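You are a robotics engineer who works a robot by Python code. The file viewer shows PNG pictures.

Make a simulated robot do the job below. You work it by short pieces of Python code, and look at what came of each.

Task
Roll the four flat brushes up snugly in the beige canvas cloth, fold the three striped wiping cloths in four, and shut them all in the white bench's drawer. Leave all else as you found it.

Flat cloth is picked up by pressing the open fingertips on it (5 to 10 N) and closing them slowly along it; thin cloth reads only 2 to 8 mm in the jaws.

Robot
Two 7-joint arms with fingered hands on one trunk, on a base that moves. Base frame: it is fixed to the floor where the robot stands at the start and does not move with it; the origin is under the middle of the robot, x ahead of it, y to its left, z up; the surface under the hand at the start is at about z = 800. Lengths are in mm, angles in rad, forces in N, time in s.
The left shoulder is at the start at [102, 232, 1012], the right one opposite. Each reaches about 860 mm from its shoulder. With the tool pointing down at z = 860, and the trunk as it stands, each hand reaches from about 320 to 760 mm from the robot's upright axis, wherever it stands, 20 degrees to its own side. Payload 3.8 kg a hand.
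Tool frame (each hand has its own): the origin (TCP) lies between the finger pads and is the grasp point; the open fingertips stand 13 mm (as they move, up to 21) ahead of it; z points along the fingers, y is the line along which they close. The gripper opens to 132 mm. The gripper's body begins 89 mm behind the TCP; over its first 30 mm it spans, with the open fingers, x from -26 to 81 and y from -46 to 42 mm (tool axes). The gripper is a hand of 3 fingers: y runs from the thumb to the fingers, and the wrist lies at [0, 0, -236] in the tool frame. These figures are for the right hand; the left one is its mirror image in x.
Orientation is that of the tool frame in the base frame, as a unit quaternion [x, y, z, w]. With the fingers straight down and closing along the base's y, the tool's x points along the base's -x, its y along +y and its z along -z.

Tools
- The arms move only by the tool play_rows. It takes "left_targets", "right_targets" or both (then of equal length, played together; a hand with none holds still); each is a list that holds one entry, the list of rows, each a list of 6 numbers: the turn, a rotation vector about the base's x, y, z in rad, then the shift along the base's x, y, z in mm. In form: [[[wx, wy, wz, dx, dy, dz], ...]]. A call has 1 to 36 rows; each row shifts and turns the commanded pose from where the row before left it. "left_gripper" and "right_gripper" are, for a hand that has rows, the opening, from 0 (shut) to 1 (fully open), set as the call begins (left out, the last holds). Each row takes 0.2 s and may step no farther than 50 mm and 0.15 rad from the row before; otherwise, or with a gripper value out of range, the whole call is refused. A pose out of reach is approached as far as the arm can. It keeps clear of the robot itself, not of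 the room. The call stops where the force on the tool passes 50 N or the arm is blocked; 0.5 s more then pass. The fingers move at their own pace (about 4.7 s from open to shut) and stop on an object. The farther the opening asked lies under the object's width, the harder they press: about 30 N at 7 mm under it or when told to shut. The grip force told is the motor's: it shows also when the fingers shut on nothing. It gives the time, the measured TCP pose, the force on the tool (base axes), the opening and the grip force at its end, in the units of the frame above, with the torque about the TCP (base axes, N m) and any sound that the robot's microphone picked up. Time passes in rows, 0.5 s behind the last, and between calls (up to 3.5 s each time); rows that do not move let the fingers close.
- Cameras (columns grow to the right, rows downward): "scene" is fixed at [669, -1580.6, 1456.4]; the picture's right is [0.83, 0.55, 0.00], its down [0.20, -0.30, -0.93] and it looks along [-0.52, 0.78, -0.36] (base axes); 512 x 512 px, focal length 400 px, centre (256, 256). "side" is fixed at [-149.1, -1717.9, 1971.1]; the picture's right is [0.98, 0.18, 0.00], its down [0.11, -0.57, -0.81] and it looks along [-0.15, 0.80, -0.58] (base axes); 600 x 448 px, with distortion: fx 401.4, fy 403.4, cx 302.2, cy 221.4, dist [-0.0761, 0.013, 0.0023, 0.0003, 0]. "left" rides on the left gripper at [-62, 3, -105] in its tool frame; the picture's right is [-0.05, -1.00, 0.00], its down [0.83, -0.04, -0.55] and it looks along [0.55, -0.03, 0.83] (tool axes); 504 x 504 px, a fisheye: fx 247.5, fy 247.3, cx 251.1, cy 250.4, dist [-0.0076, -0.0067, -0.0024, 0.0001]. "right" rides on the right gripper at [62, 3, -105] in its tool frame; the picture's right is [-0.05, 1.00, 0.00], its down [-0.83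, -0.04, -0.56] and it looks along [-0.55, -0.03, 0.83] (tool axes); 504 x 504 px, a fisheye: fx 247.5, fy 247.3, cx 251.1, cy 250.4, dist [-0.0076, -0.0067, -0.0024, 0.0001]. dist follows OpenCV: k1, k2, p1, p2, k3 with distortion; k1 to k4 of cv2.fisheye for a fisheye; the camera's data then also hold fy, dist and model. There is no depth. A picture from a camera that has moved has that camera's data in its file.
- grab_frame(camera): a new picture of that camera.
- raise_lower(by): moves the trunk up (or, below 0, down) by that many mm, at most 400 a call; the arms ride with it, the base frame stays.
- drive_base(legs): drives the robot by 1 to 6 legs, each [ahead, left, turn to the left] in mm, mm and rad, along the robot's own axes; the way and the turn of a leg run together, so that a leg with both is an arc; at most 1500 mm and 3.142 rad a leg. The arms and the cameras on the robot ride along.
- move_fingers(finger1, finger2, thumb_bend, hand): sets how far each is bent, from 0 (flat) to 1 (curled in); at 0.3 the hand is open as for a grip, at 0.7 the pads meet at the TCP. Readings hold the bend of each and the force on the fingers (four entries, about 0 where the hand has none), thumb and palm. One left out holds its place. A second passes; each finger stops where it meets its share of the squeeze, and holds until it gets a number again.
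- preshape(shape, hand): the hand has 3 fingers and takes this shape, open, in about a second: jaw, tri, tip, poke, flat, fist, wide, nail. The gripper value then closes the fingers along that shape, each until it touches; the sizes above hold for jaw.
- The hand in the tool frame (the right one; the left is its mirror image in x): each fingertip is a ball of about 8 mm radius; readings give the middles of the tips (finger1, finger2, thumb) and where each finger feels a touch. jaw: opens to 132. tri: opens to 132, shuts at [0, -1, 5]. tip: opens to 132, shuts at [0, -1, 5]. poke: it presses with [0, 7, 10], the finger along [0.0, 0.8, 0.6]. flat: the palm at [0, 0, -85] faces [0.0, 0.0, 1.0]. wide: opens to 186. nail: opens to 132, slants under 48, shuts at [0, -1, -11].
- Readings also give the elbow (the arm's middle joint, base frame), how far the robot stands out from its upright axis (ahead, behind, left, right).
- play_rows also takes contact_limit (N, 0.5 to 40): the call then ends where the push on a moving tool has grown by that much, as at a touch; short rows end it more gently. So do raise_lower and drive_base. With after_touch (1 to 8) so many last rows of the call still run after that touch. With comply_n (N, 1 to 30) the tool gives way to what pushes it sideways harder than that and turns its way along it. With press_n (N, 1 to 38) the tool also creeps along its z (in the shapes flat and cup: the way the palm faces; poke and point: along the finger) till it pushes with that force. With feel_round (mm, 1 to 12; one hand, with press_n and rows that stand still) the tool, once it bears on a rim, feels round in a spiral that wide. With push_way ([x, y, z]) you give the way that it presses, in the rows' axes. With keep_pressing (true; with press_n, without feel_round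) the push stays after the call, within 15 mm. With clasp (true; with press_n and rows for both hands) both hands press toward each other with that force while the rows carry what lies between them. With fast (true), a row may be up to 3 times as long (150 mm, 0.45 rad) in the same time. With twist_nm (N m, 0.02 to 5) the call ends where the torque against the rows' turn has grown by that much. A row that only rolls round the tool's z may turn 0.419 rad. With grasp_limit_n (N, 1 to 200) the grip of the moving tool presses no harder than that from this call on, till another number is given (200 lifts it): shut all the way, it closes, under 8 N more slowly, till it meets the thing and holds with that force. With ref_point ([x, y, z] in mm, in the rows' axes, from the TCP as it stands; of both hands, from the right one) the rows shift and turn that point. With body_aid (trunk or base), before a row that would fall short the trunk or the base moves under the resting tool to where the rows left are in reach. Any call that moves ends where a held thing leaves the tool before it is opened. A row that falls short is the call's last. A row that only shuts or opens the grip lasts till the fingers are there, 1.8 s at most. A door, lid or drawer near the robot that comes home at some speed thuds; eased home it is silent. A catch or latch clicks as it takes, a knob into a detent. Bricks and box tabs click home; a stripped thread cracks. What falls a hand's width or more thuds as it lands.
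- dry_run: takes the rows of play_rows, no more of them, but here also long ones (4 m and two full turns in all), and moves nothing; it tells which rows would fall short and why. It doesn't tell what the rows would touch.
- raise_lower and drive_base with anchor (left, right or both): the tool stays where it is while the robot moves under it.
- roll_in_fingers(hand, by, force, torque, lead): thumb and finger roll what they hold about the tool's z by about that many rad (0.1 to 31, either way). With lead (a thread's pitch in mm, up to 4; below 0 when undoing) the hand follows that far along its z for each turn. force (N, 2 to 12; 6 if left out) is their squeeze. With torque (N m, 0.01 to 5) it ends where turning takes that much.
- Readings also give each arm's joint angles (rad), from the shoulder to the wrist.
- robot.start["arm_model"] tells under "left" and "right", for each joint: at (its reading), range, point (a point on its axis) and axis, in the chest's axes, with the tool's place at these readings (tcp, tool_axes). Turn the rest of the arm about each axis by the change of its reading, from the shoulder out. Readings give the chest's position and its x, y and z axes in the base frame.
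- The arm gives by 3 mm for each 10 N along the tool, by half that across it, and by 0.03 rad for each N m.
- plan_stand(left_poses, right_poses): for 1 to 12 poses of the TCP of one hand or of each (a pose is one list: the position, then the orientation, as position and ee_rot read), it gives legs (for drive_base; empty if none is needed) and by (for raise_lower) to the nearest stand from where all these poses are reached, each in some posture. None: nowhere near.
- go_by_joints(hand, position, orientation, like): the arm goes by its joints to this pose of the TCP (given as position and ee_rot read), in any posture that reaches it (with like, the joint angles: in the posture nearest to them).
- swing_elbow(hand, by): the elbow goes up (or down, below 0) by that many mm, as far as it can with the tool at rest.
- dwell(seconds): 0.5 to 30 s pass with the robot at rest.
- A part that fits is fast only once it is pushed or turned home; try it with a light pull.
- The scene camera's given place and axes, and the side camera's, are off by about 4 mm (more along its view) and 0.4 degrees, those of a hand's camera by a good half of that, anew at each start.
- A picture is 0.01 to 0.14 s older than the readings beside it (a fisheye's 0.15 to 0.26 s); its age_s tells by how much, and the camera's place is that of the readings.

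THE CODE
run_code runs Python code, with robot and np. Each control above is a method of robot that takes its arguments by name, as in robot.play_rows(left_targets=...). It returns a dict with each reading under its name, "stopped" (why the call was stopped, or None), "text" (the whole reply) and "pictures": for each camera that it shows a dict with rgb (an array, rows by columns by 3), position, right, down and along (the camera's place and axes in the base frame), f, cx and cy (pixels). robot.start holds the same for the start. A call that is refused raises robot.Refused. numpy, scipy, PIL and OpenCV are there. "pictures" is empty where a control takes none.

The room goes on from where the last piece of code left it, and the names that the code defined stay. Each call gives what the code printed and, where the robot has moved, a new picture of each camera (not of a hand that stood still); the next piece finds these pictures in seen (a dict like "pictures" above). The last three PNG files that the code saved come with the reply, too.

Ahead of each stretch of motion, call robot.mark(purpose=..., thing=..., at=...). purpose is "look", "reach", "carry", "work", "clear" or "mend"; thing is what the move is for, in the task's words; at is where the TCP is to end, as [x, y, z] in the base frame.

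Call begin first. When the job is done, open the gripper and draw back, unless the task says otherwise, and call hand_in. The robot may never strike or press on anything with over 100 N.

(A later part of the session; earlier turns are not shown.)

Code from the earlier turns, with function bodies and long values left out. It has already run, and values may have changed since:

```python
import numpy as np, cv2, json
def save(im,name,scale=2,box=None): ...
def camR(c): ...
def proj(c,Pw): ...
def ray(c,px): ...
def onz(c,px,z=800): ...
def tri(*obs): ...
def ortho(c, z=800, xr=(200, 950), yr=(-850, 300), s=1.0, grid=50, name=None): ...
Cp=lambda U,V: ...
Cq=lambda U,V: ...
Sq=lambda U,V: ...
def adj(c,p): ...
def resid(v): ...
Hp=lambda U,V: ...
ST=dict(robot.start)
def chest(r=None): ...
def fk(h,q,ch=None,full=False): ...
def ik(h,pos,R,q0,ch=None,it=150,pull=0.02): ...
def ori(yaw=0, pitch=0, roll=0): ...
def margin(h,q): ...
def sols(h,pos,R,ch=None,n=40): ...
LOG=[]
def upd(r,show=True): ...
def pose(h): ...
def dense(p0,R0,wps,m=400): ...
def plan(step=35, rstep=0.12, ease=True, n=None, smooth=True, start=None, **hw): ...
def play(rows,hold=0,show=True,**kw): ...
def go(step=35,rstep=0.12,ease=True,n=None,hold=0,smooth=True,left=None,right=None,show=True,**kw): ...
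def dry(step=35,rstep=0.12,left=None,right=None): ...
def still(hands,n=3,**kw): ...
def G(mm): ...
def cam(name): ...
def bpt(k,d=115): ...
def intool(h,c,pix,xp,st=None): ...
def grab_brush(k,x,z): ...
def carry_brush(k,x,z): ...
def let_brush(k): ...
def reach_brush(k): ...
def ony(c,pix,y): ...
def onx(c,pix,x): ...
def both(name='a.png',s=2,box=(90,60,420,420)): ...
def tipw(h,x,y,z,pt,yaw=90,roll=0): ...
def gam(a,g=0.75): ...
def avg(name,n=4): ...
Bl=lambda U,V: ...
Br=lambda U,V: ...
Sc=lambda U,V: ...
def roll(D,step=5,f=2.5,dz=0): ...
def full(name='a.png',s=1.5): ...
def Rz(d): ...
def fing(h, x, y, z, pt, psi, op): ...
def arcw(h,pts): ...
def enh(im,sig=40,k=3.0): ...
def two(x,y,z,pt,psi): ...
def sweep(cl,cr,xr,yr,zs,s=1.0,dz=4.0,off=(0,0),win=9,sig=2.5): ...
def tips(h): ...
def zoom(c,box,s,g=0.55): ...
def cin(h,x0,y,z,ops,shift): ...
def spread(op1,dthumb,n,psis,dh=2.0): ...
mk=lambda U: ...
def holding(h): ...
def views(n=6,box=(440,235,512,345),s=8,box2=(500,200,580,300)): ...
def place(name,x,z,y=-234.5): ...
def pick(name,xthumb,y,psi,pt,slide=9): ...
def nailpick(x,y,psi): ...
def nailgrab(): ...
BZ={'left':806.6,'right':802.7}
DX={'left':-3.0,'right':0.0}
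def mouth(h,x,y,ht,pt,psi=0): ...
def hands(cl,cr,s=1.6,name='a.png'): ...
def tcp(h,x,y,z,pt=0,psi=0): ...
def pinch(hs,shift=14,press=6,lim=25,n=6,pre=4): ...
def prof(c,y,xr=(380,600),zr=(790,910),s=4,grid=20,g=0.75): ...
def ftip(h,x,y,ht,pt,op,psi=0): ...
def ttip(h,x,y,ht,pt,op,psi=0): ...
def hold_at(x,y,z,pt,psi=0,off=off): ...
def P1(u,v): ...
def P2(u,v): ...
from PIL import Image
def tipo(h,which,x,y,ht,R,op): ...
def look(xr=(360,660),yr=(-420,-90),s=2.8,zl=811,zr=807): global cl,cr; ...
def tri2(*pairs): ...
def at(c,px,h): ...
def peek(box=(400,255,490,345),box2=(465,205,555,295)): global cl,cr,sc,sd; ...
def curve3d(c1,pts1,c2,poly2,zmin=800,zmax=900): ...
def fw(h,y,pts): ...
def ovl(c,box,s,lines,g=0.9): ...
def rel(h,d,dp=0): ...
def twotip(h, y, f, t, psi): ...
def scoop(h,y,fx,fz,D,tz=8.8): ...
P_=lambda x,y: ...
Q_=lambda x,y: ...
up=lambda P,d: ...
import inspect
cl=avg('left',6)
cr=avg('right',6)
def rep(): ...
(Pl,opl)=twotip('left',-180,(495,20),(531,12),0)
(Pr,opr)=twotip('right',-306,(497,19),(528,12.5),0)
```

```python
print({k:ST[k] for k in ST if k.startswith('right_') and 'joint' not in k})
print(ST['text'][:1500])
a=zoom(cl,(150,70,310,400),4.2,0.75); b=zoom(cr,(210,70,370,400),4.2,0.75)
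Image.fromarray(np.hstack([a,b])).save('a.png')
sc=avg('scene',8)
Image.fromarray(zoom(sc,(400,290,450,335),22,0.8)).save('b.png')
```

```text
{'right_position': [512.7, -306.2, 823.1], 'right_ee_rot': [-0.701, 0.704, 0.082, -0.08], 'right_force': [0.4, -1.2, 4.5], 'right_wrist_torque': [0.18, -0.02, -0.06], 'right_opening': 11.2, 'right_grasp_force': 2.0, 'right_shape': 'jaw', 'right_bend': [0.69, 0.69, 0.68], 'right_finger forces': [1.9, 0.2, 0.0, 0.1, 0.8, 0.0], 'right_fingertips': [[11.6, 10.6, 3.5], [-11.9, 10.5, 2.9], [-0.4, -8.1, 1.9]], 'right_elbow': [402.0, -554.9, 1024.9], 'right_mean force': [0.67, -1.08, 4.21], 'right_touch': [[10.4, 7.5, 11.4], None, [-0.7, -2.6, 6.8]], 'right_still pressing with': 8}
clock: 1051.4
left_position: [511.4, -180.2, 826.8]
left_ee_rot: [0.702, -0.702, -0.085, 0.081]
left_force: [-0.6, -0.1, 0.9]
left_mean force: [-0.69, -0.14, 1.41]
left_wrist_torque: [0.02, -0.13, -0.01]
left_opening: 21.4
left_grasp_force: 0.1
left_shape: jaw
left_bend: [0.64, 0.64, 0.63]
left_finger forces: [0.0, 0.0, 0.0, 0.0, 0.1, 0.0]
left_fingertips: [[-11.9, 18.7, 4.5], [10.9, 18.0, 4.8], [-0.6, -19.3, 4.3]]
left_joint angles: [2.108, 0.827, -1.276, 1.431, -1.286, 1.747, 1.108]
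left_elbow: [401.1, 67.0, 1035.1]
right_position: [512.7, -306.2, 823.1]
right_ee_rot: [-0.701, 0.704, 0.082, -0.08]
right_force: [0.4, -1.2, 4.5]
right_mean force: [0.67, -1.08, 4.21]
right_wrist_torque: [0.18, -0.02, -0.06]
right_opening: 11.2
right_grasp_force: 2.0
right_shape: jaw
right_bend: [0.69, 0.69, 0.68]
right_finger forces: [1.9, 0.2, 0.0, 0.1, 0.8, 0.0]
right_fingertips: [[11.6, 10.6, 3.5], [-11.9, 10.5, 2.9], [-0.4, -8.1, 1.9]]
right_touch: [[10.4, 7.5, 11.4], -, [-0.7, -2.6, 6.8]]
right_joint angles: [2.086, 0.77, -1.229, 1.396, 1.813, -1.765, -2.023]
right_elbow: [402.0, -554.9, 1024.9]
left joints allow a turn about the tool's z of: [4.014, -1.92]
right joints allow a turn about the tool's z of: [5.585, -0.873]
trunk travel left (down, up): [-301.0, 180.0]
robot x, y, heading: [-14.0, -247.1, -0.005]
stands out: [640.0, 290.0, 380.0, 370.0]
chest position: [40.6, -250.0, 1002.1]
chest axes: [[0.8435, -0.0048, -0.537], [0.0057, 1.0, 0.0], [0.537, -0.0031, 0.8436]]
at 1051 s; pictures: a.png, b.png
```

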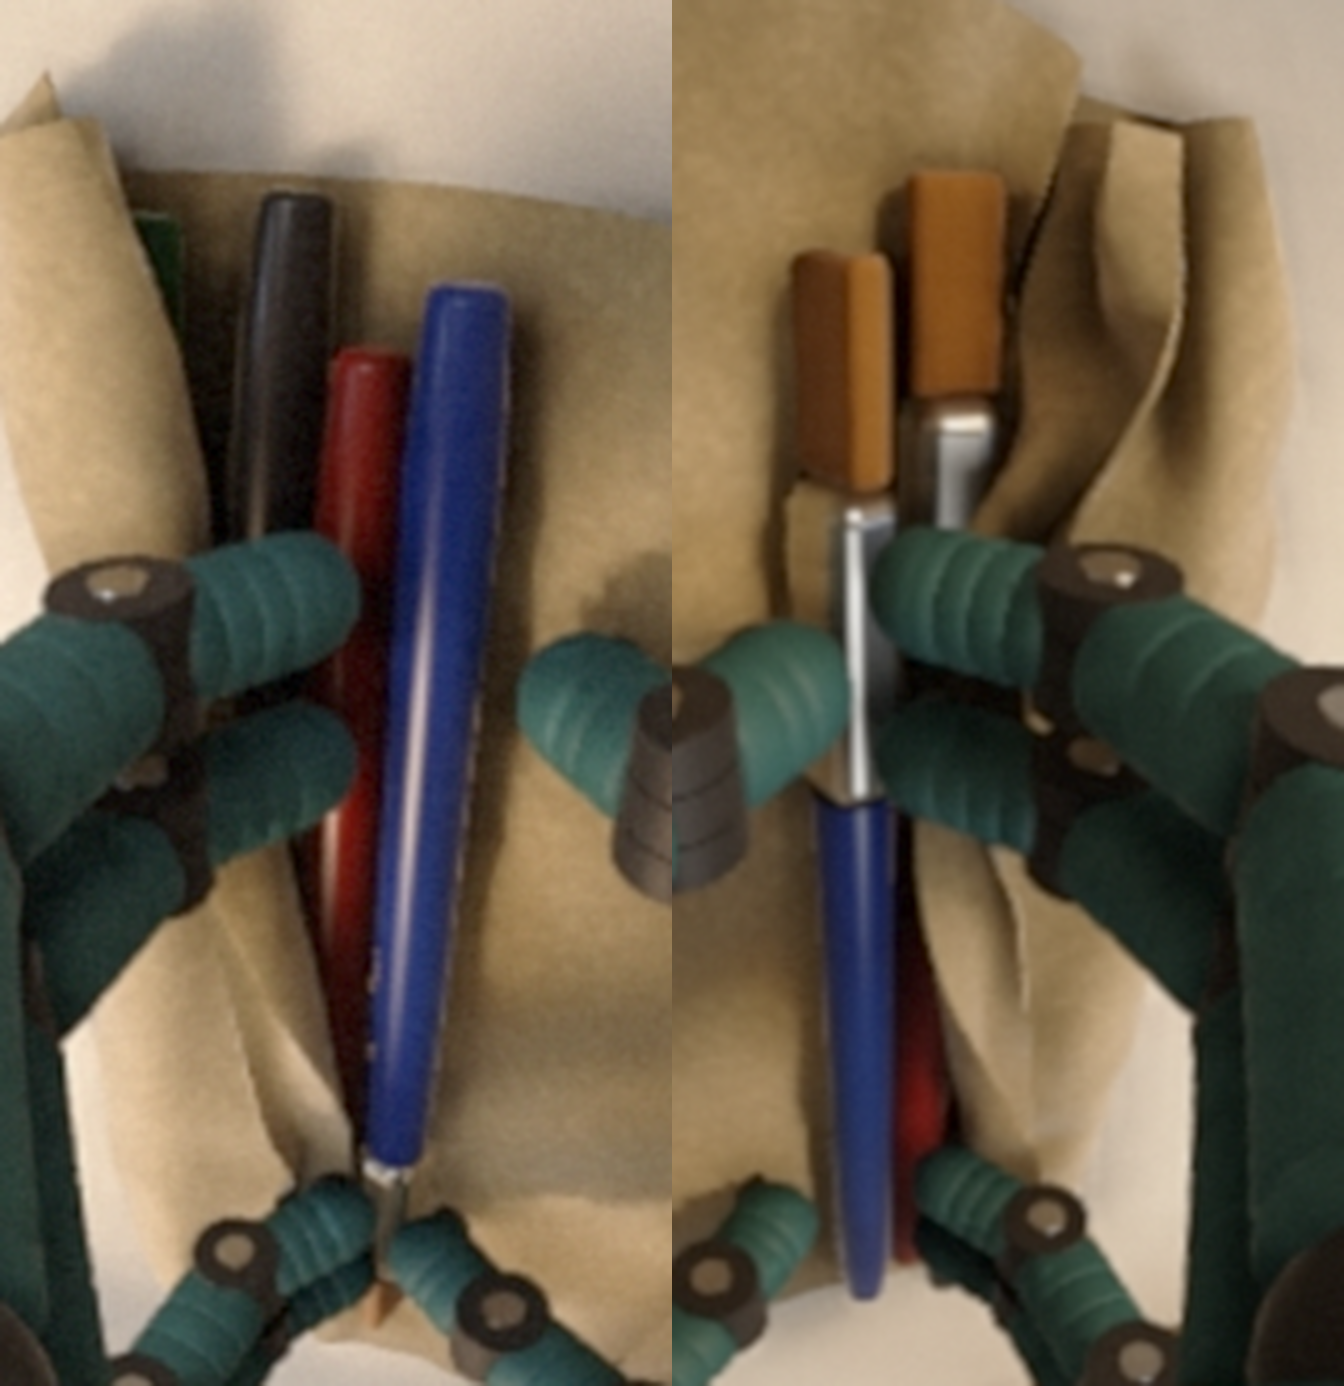

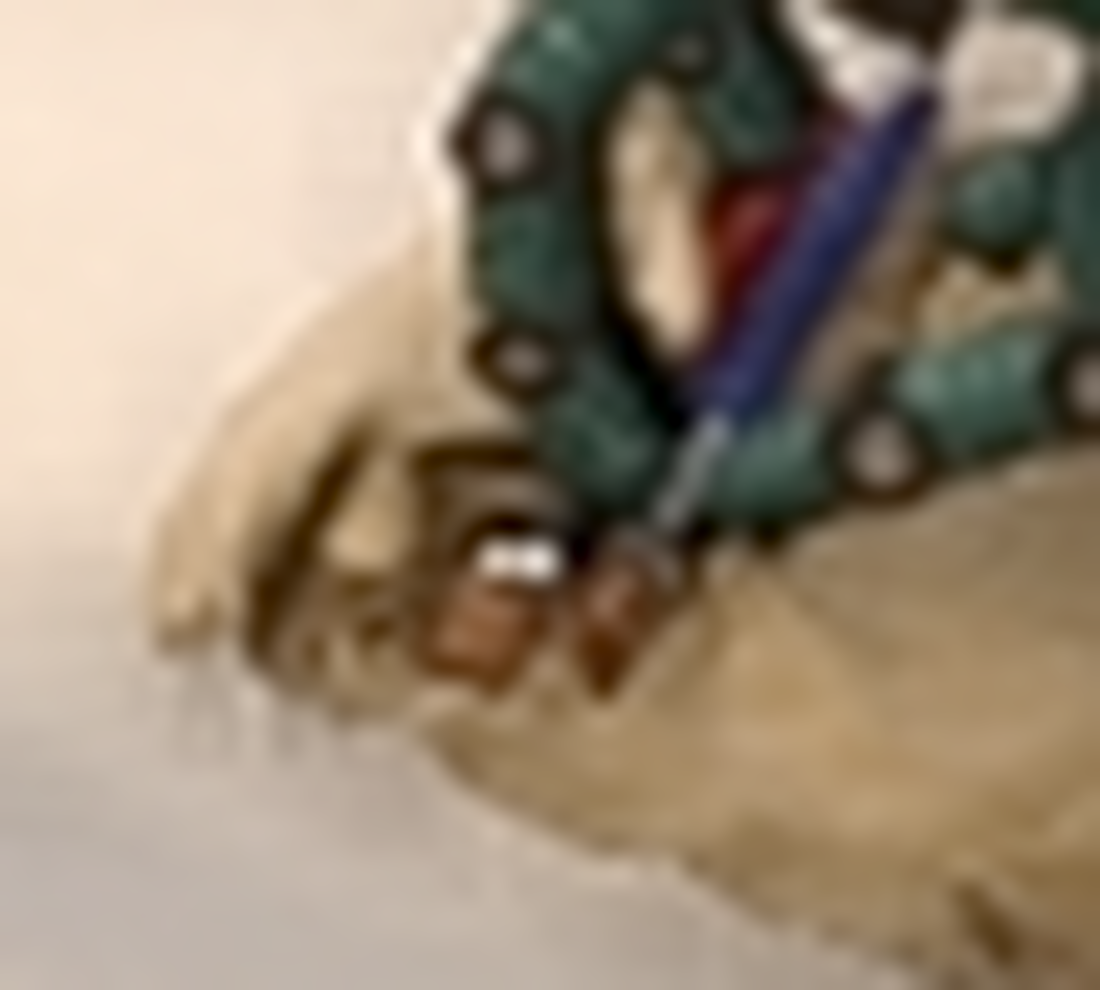

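```python
D=[]
for r in LOG:
    for h in('left','right'):
        if r.get(h+'_shape') in('jaw',None,'') or True:
            if h+'_bend' in r and max(r[h+'_finger forces'])<0.25 and abs(r[h+'_force'][2])<2.5:
                t=r[h+'_fingertips']; b=r[h+'_bend']
                D.append((r.get(h+'_shape'),r[h+'_opening'],b[0],t[0][1],t[0][2],b[2],t[2][1],t[2][2]))
print(len(D),set(d[0] for d in D))
J=np.array([d[1:] for d in D if d[0]=='jaw'],float)
for lo in np.arange(0.28,0.8,0.02):
    m=(J[:,1]>=lo-1e-6)&(J[:,1]<lo+0.02-1e-6)
    if m.any(): print(round(lo,2),m.sum(),np.median(J[m],0).round(2))
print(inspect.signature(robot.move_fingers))
for d in D:
    if d[0] not in('jaw','nail'): print(d)
```

```text
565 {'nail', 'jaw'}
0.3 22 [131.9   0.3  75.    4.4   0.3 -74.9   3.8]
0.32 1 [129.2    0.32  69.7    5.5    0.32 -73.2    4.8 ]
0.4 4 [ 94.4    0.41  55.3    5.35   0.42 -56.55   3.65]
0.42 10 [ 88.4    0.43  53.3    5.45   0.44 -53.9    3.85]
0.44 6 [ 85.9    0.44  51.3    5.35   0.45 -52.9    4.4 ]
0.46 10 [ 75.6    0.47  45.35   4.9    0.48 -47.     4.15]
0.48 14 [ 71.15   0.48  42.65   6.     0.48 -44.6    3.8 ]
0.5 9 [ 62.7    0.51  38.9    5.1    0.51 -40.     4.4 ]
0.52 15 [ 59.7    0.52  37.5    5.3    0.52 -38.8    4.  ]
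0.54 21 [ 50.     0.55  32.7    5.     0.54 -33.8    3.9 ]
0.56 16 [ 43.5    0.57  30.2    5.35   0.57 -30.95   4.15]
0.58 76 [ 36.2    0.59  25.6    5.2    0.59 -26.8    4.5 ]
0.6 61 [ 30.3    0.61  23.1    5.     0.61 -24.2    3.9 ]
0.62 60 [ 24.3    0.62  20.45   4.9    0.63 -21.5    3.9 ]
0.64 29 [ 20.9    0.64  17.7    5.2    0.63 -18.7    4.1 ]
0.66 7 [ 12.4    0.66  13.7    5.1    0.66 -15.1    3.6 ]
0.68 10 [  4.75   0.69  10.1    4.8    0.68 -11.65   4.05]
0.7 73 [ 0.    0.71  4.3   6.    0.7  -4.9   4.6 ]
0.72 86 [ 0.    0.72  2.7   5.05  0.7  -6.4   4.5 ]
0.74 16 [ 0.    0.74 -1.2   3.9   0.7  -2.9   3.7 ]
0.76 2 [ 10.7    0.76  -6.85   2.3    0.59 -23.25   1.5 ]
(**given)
at 1051 s; pictures: none, as the robot has not moved
```

```python
robot.mark(purpose='mend',thing='beige canvas cloth',at=[481,-240,818])
# ease open and up first, then span the packet
pl,Rl=pose('left'); pr,Rr=pose('right')
L1=twotip('left',-176,(482,33),(535,24),0)[0]; R1=twotip('right',-307,(492,27),(529,21),0)[0]
L2=twotip('left',-166,(440,32),(536,24),0)[0]; R2=twotip('right',-314,(452,33),(533,25),0)[0]
L3,ol=twotip('left',-166,(433,24),(533,22),0); R3,orr=twotip('right',-314,(429,24),(529,22),0)
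print(ol,orr)
rows=plan(n=5,ease=False,left=[L1],right=[R1])
r2=plan(n=10,ease=True,start={'left':L1,'right':R1},left=[L2,L3],right=[R2,R3])
rows={h:np.vstack([rows[h],r2[h]]) for h in rows}
play(rows,hold=2,left_gripper=G(ol),right_gripper=G(orr))
rep(); look(xr=(380,600))
```

```text
83.2199980003999 83.2199980003999
t=1055.3 stop=None
 l p=[480.2, -166.3, 833.8] F=[-0.5, 0.1, 0.9] open=80.6 g=0.1
 r p=[479.6, -314.2, 829.4] F=[0.0, -0.8, 2.0] open=84.2 g=0.0
left [[434.1, -154.1, 24.1], [434.1, -178.3, 23.4], [534.3, -166.2, 21.2]] [0.0, 0.0, 0.0, 0.1, 0.0, 0.0] [-0.5, 0.1, 0.9] 100.2
right [[430.2, -326.6, 21.0], [429.8, -302.8, 22.7], [531.0, -313.4, 21.6]] [0.1, 0.0, 0.0, 0.0, 1.8, 0.0] [0.0, -0.8, 2.0] 101.0
at 1055 s; pictures: scene, right, left, side, a.png, c.png
```

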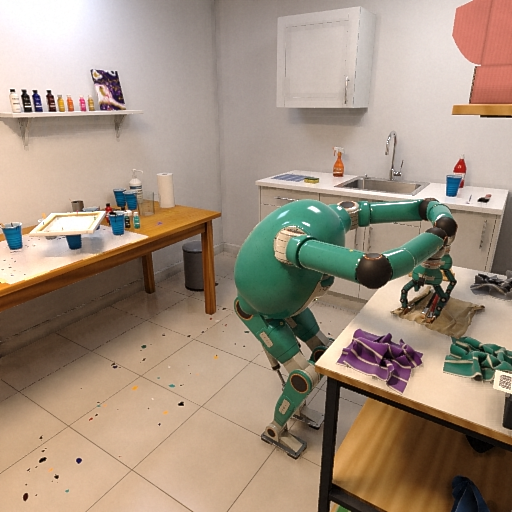

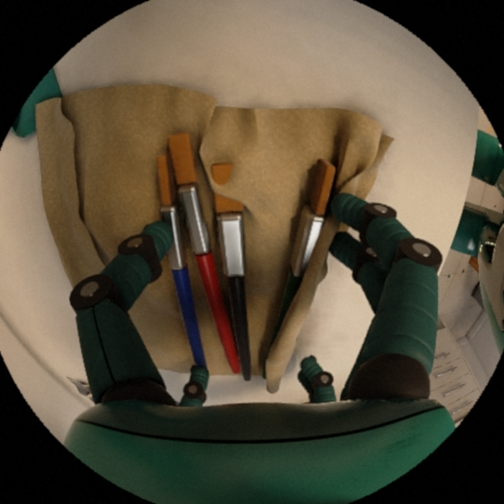

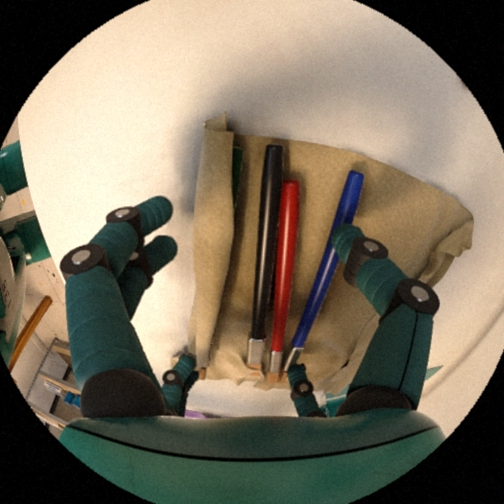

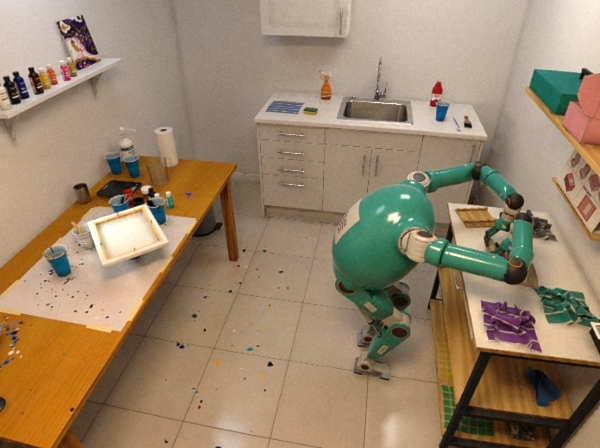

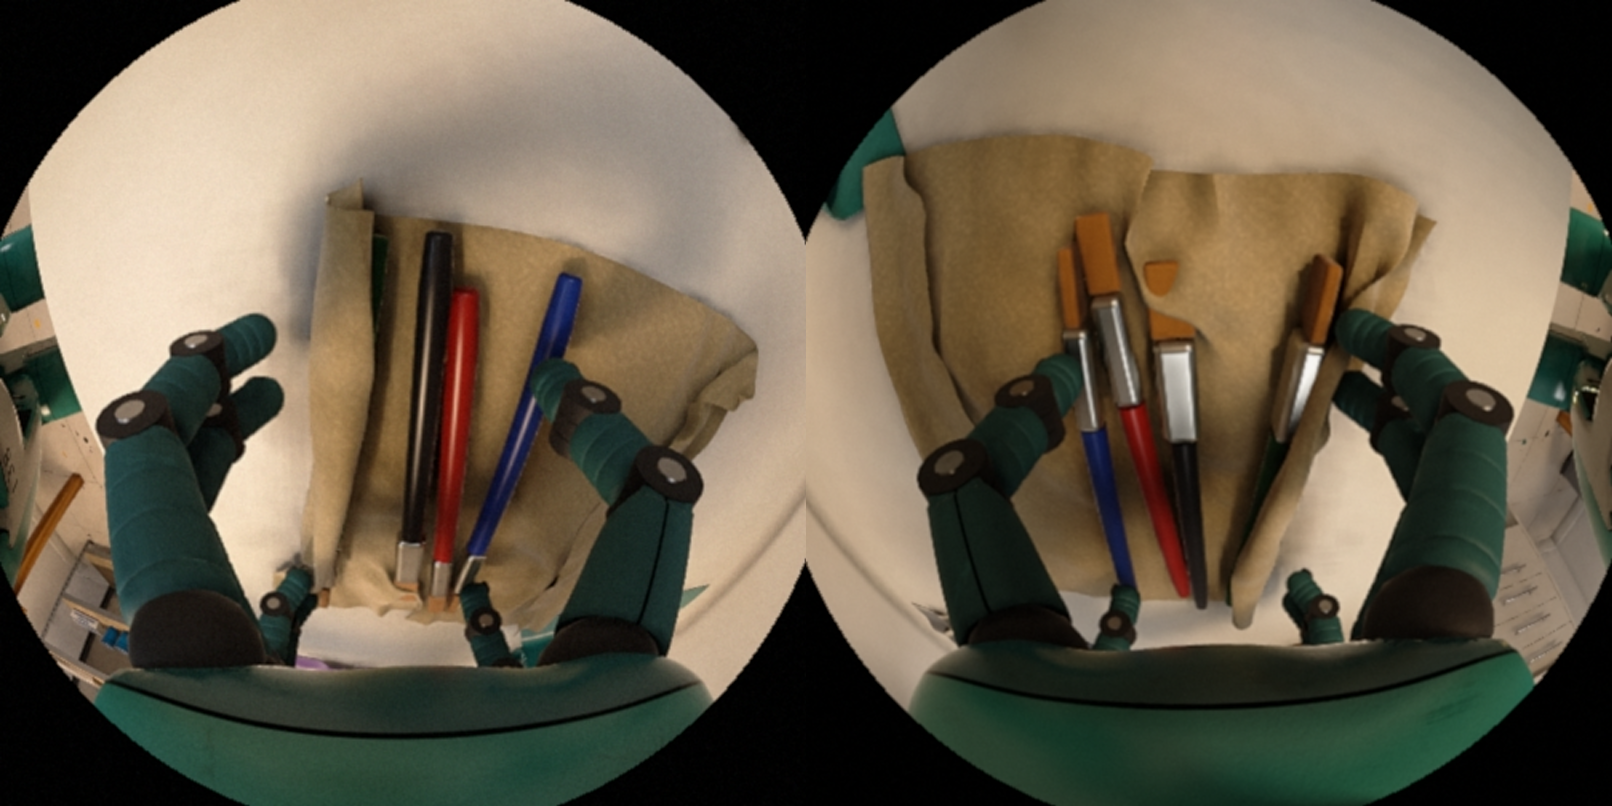

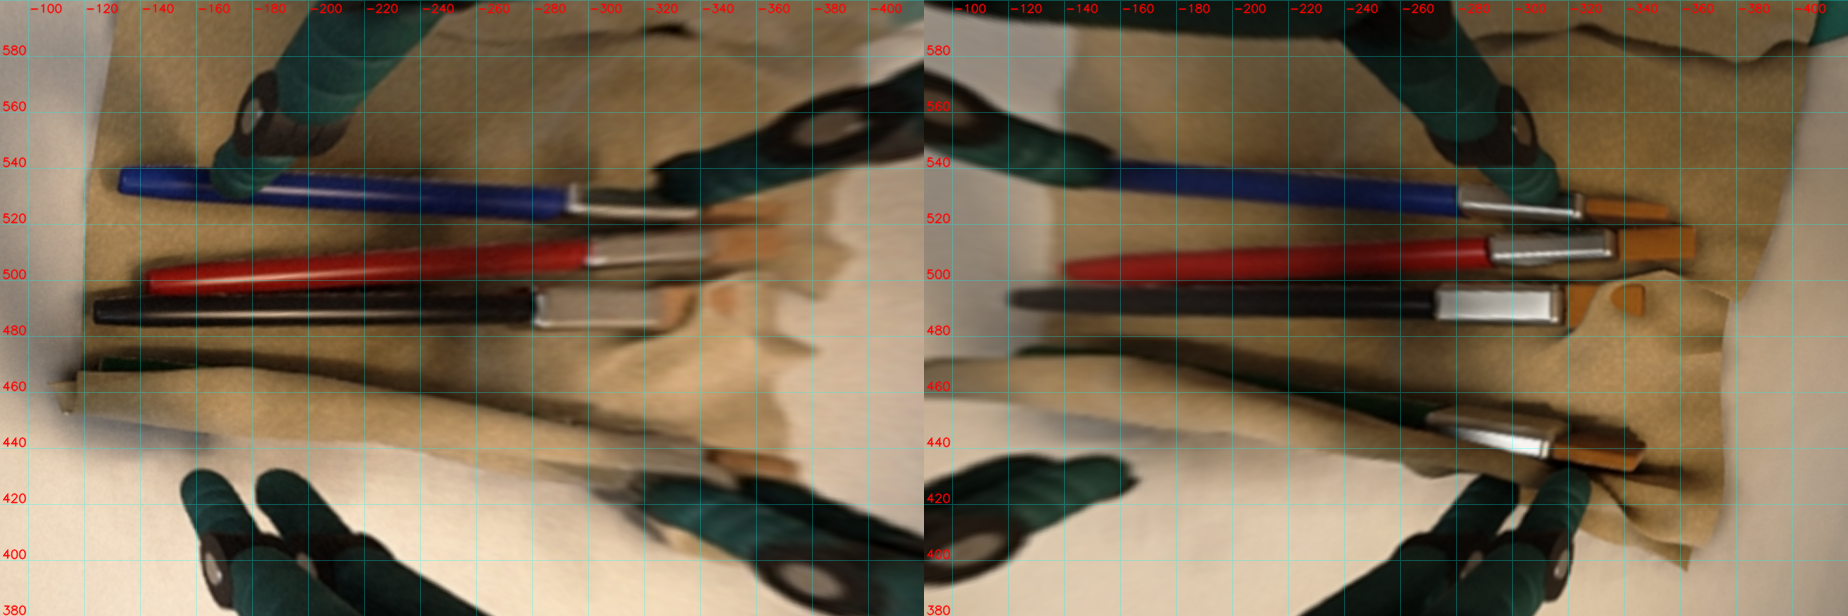

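```python
robot.mark(purpose='mend',thing='flat brushes',at=[490,-240,824])
L=[twotip('left',-166,(456,34),(542,27),0)[0],twotip('left',-166,(480,35),(553,18),0)[0],twotip('left',-166,(484,33),(552,12.5),0)[0]]
R=[twotip('right',-312,(434,30),(535,26),0)[0],twotip('right',-310,(443,33),(543,19),0)[0],twotip('right',-310,(444,33),(542.5,12.5),0)[0]]
ol=twotip('left',-166,(484,33),(552,12.5),0)[1]; print(ol)
go(left=L,right=R,n=7,hold=1,left_gripper=G(ol),show=False); rep()
L=[twotip('left',-166,(462,33),(530,12.5),0)[0]]
R=[twotip('right',-310,(429,33),(527.5,12.5),0)[0]]
go(left=L,right=R,n=6,hold=1,show=False); rep(); look(xr=(380,600))
```

```text
54.22288363619151
left [[484.7, -153.5, 33.3], [485.0, -177.5, 32.8], [552.2, -165.7, 12.3]] [0.0, 0.0, 0.0, 0.0, 0.0, 0.0] [-0.7, -0.7, 0.4] 70.4
right [[444.2, -322.3, 30.2], [444.3, -298.5, 32.0], [543.4, -309.7, 11.8]] [0.1, 0.0, 0.0, 0.0, 0.0, 0.1] [-0.4, -0.8, -0.2] 101.0
left [[462.2, -153.9, 33.1], [462.6, -177.9, 32.7], [529.8, -165.9, 12.4]] [0.0, 0.1, 0.0, 0.1, 0.1, 0.0] [-0.4, -0.2, 1.2] 70.4
right [[429.8, -322.6, 30.5], [429.8, -298.8, 32.3], [529.0, -309.9, 12.3]] [0.0, 0.0, 0.0, 0.0, 0.2, 0.0] [0.0, -0.8, -0.1] 101.0
at 1059 s; pictures: scene, right, left, side, a.png, c.png
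```

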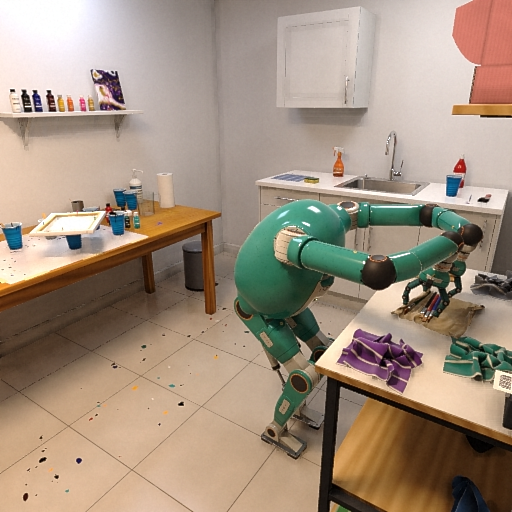

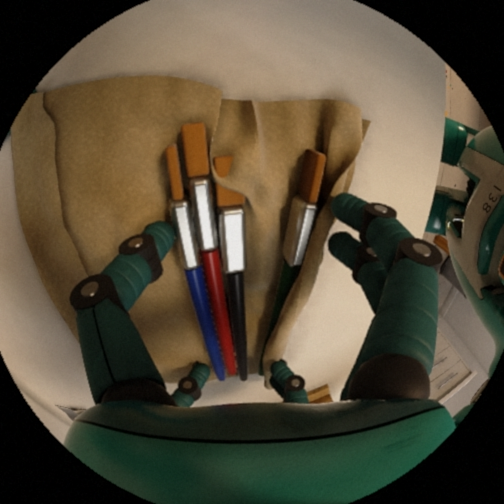

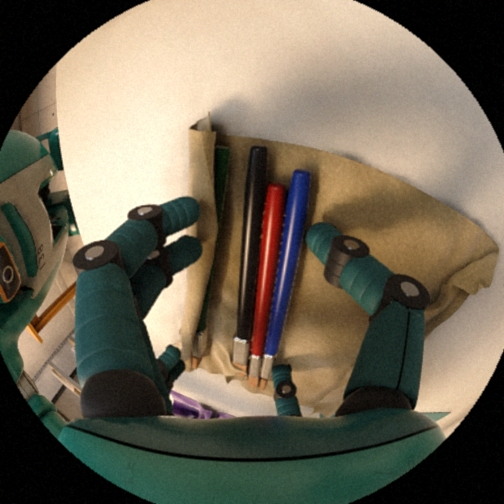

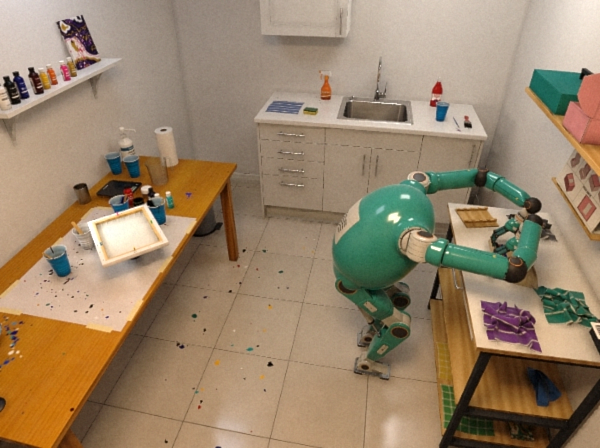

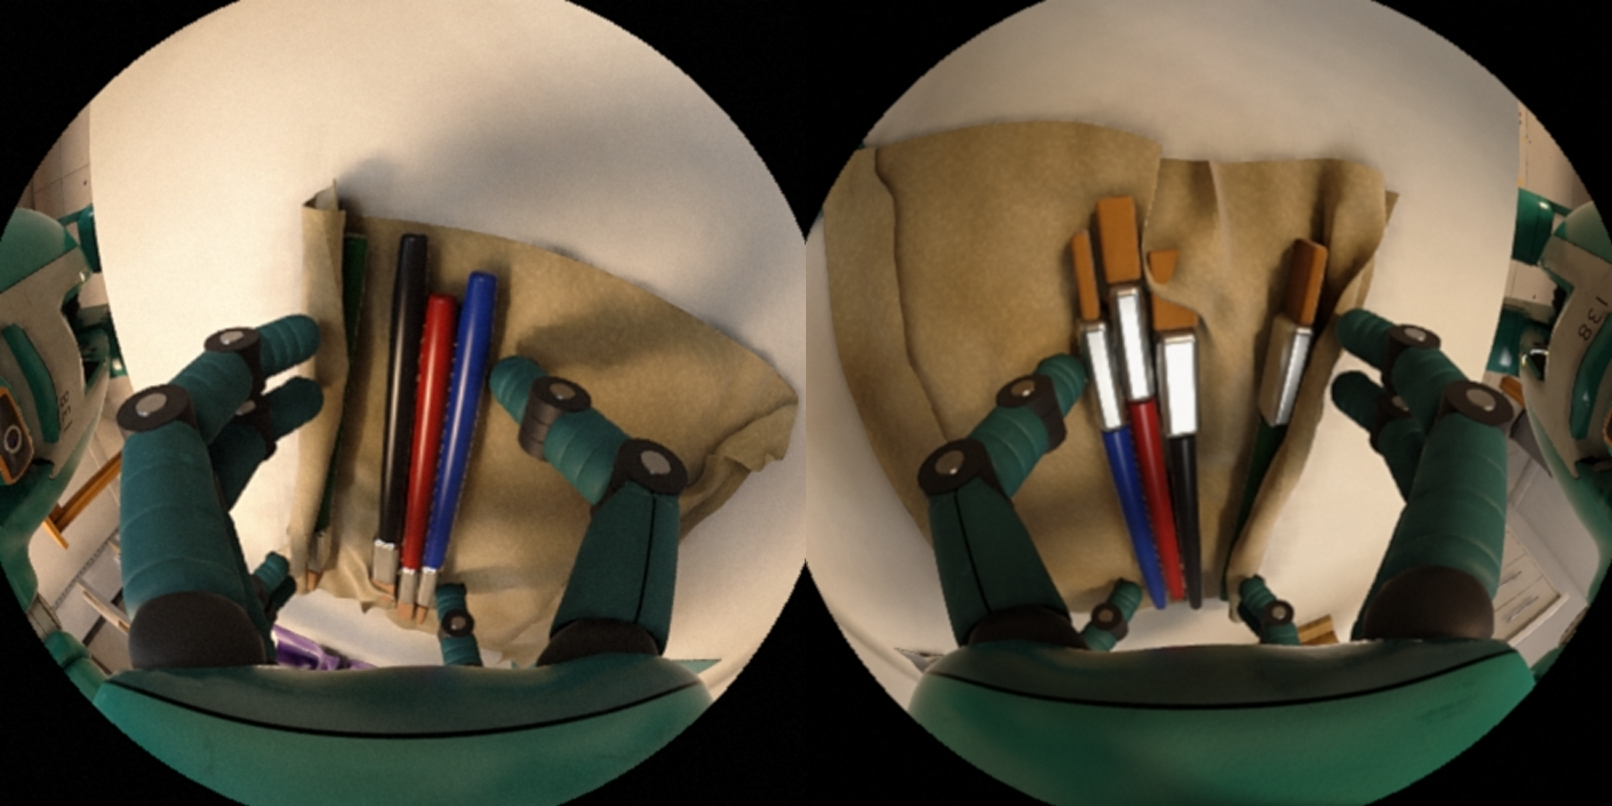

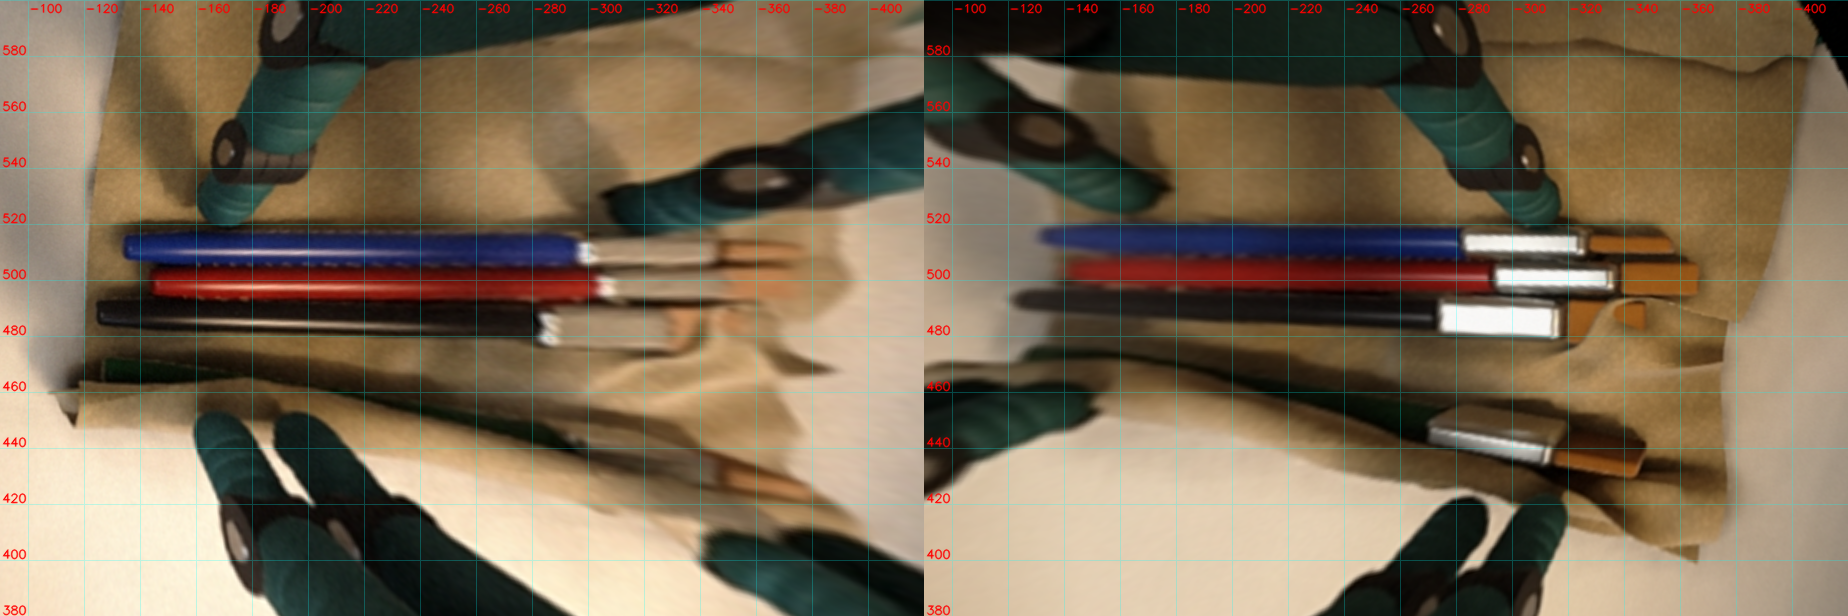

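```python
cl=avg('left',6); cr=avg('right',6)
a=zoom(cl,(160,100,280,400),4.5,0.8); b=zoom(cr,(240,80,380,400),4.5*300/320,0.8)
h=min(len(a),len(b)); Image.fromarray(np.hstack([a[:h],b[:h]])).save('a.png')
sc=avg('scene',8); sd=avg('side',8)
Image.fromarray(np.hstack([zoom(sc,(385,285,445,335),17,0.8),zoom(sd,(475,235,525,285),17,0.8)])).save('b.png')
print(a.shape,b.shape)
```

```text
(1350, 540, 3) (1350, 591, 3)
at 1059 s; pictures: a.png, b.png
```

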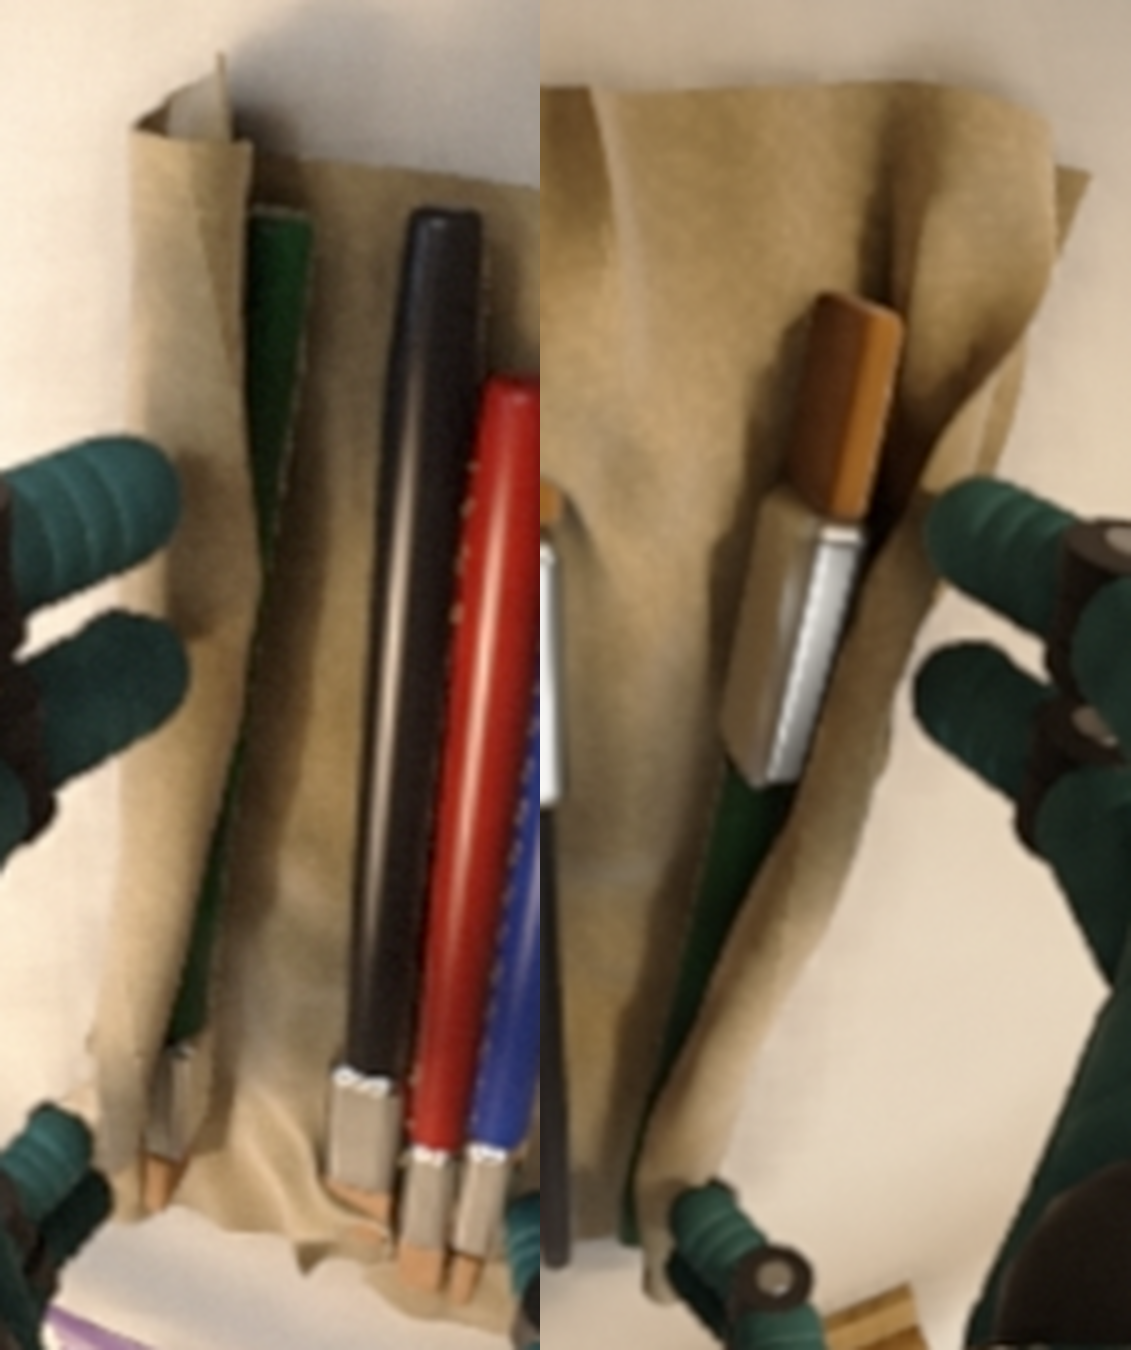

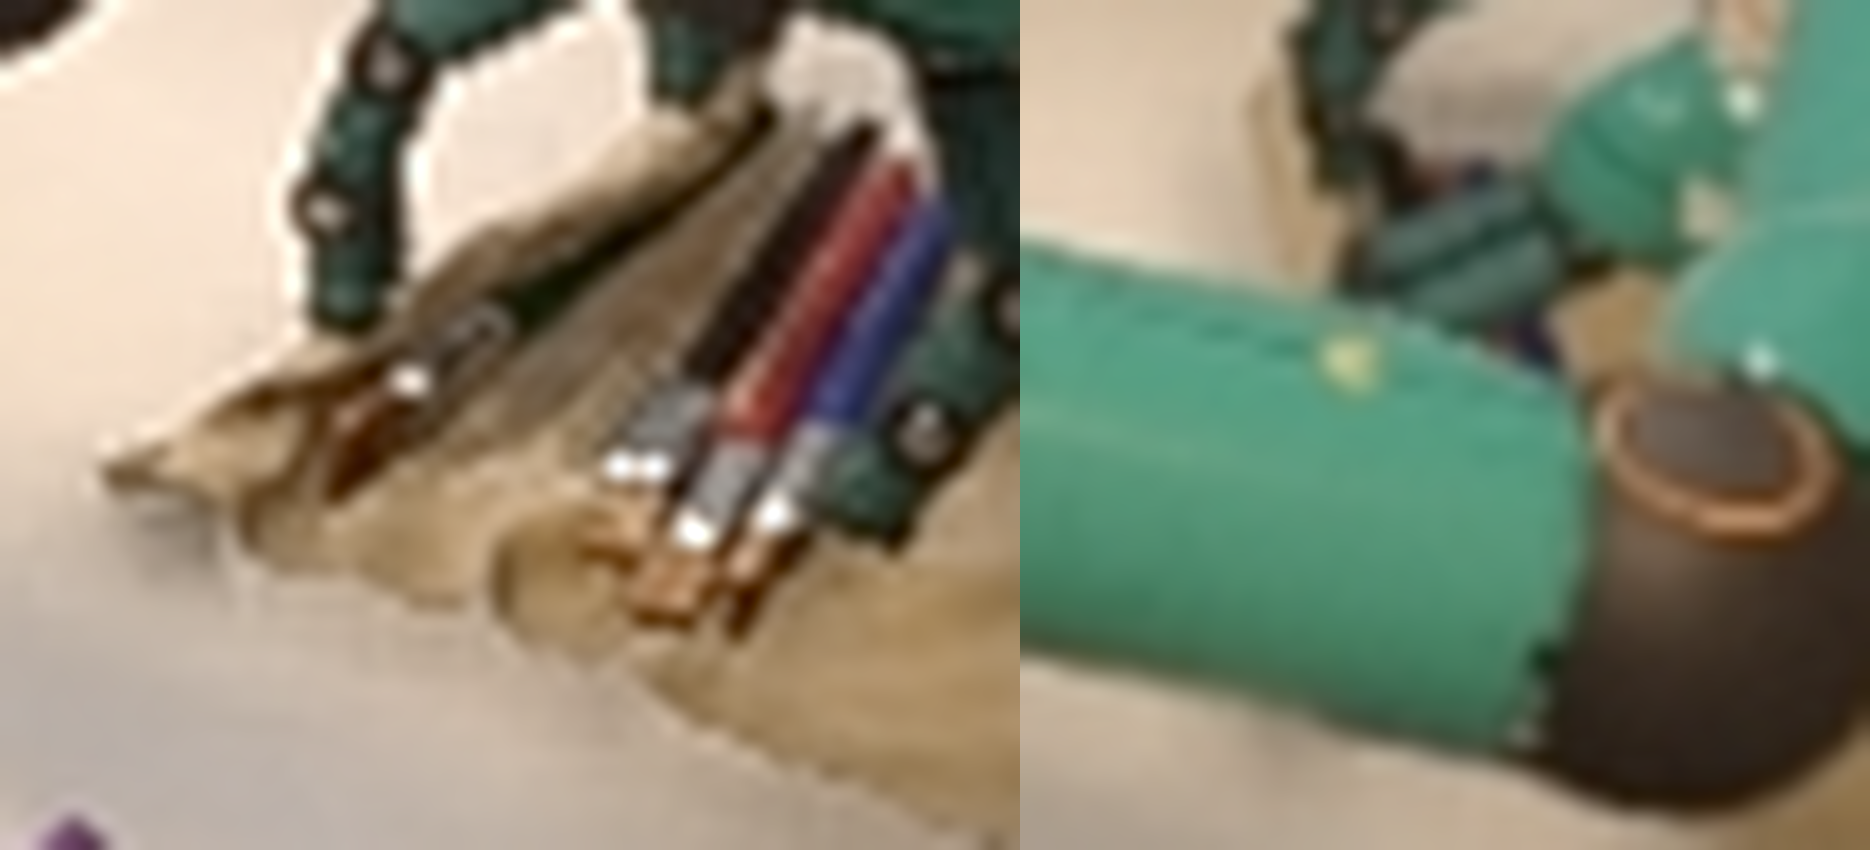

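```python
robot.mark(purpose='work',thing='beige canvas cloth',at=[460,-240,814])
L,ol=twotip('left',-166,(455,9.5),(532,8),0); R,orr=twotip('right',-310,(421,9),(530,8),0)
print(ol,orr)
go(left=[L],right=[R],n=6,hold=1,left_gripper=G(ol),right_gripper=G(orr),show=False); rep(); look(xr=(360,580))
```

```text
60.214609003746816 92.20458705944444
left [[456.7, -153.0, 10.1], [455.8, -177.9, 10.6], [533.6, -165.7, 9.2]] [0.0, 0.0, 0.0, 0.0, 0.0, 0.0] [-0.4, 0.3, 2.6] 77.3
right [[420.8, -321.6, 8.7], [421.6, -297.9, 10.5], [529.9, -309.3, 8.3]] [0.1, 0.1, 0.0, 0.1, 0.0, 0.0] [-0.3, -0.6, 0.3] 108.7
at 1060 s; pictures: scene, right, left, side, a.png, c.png
```

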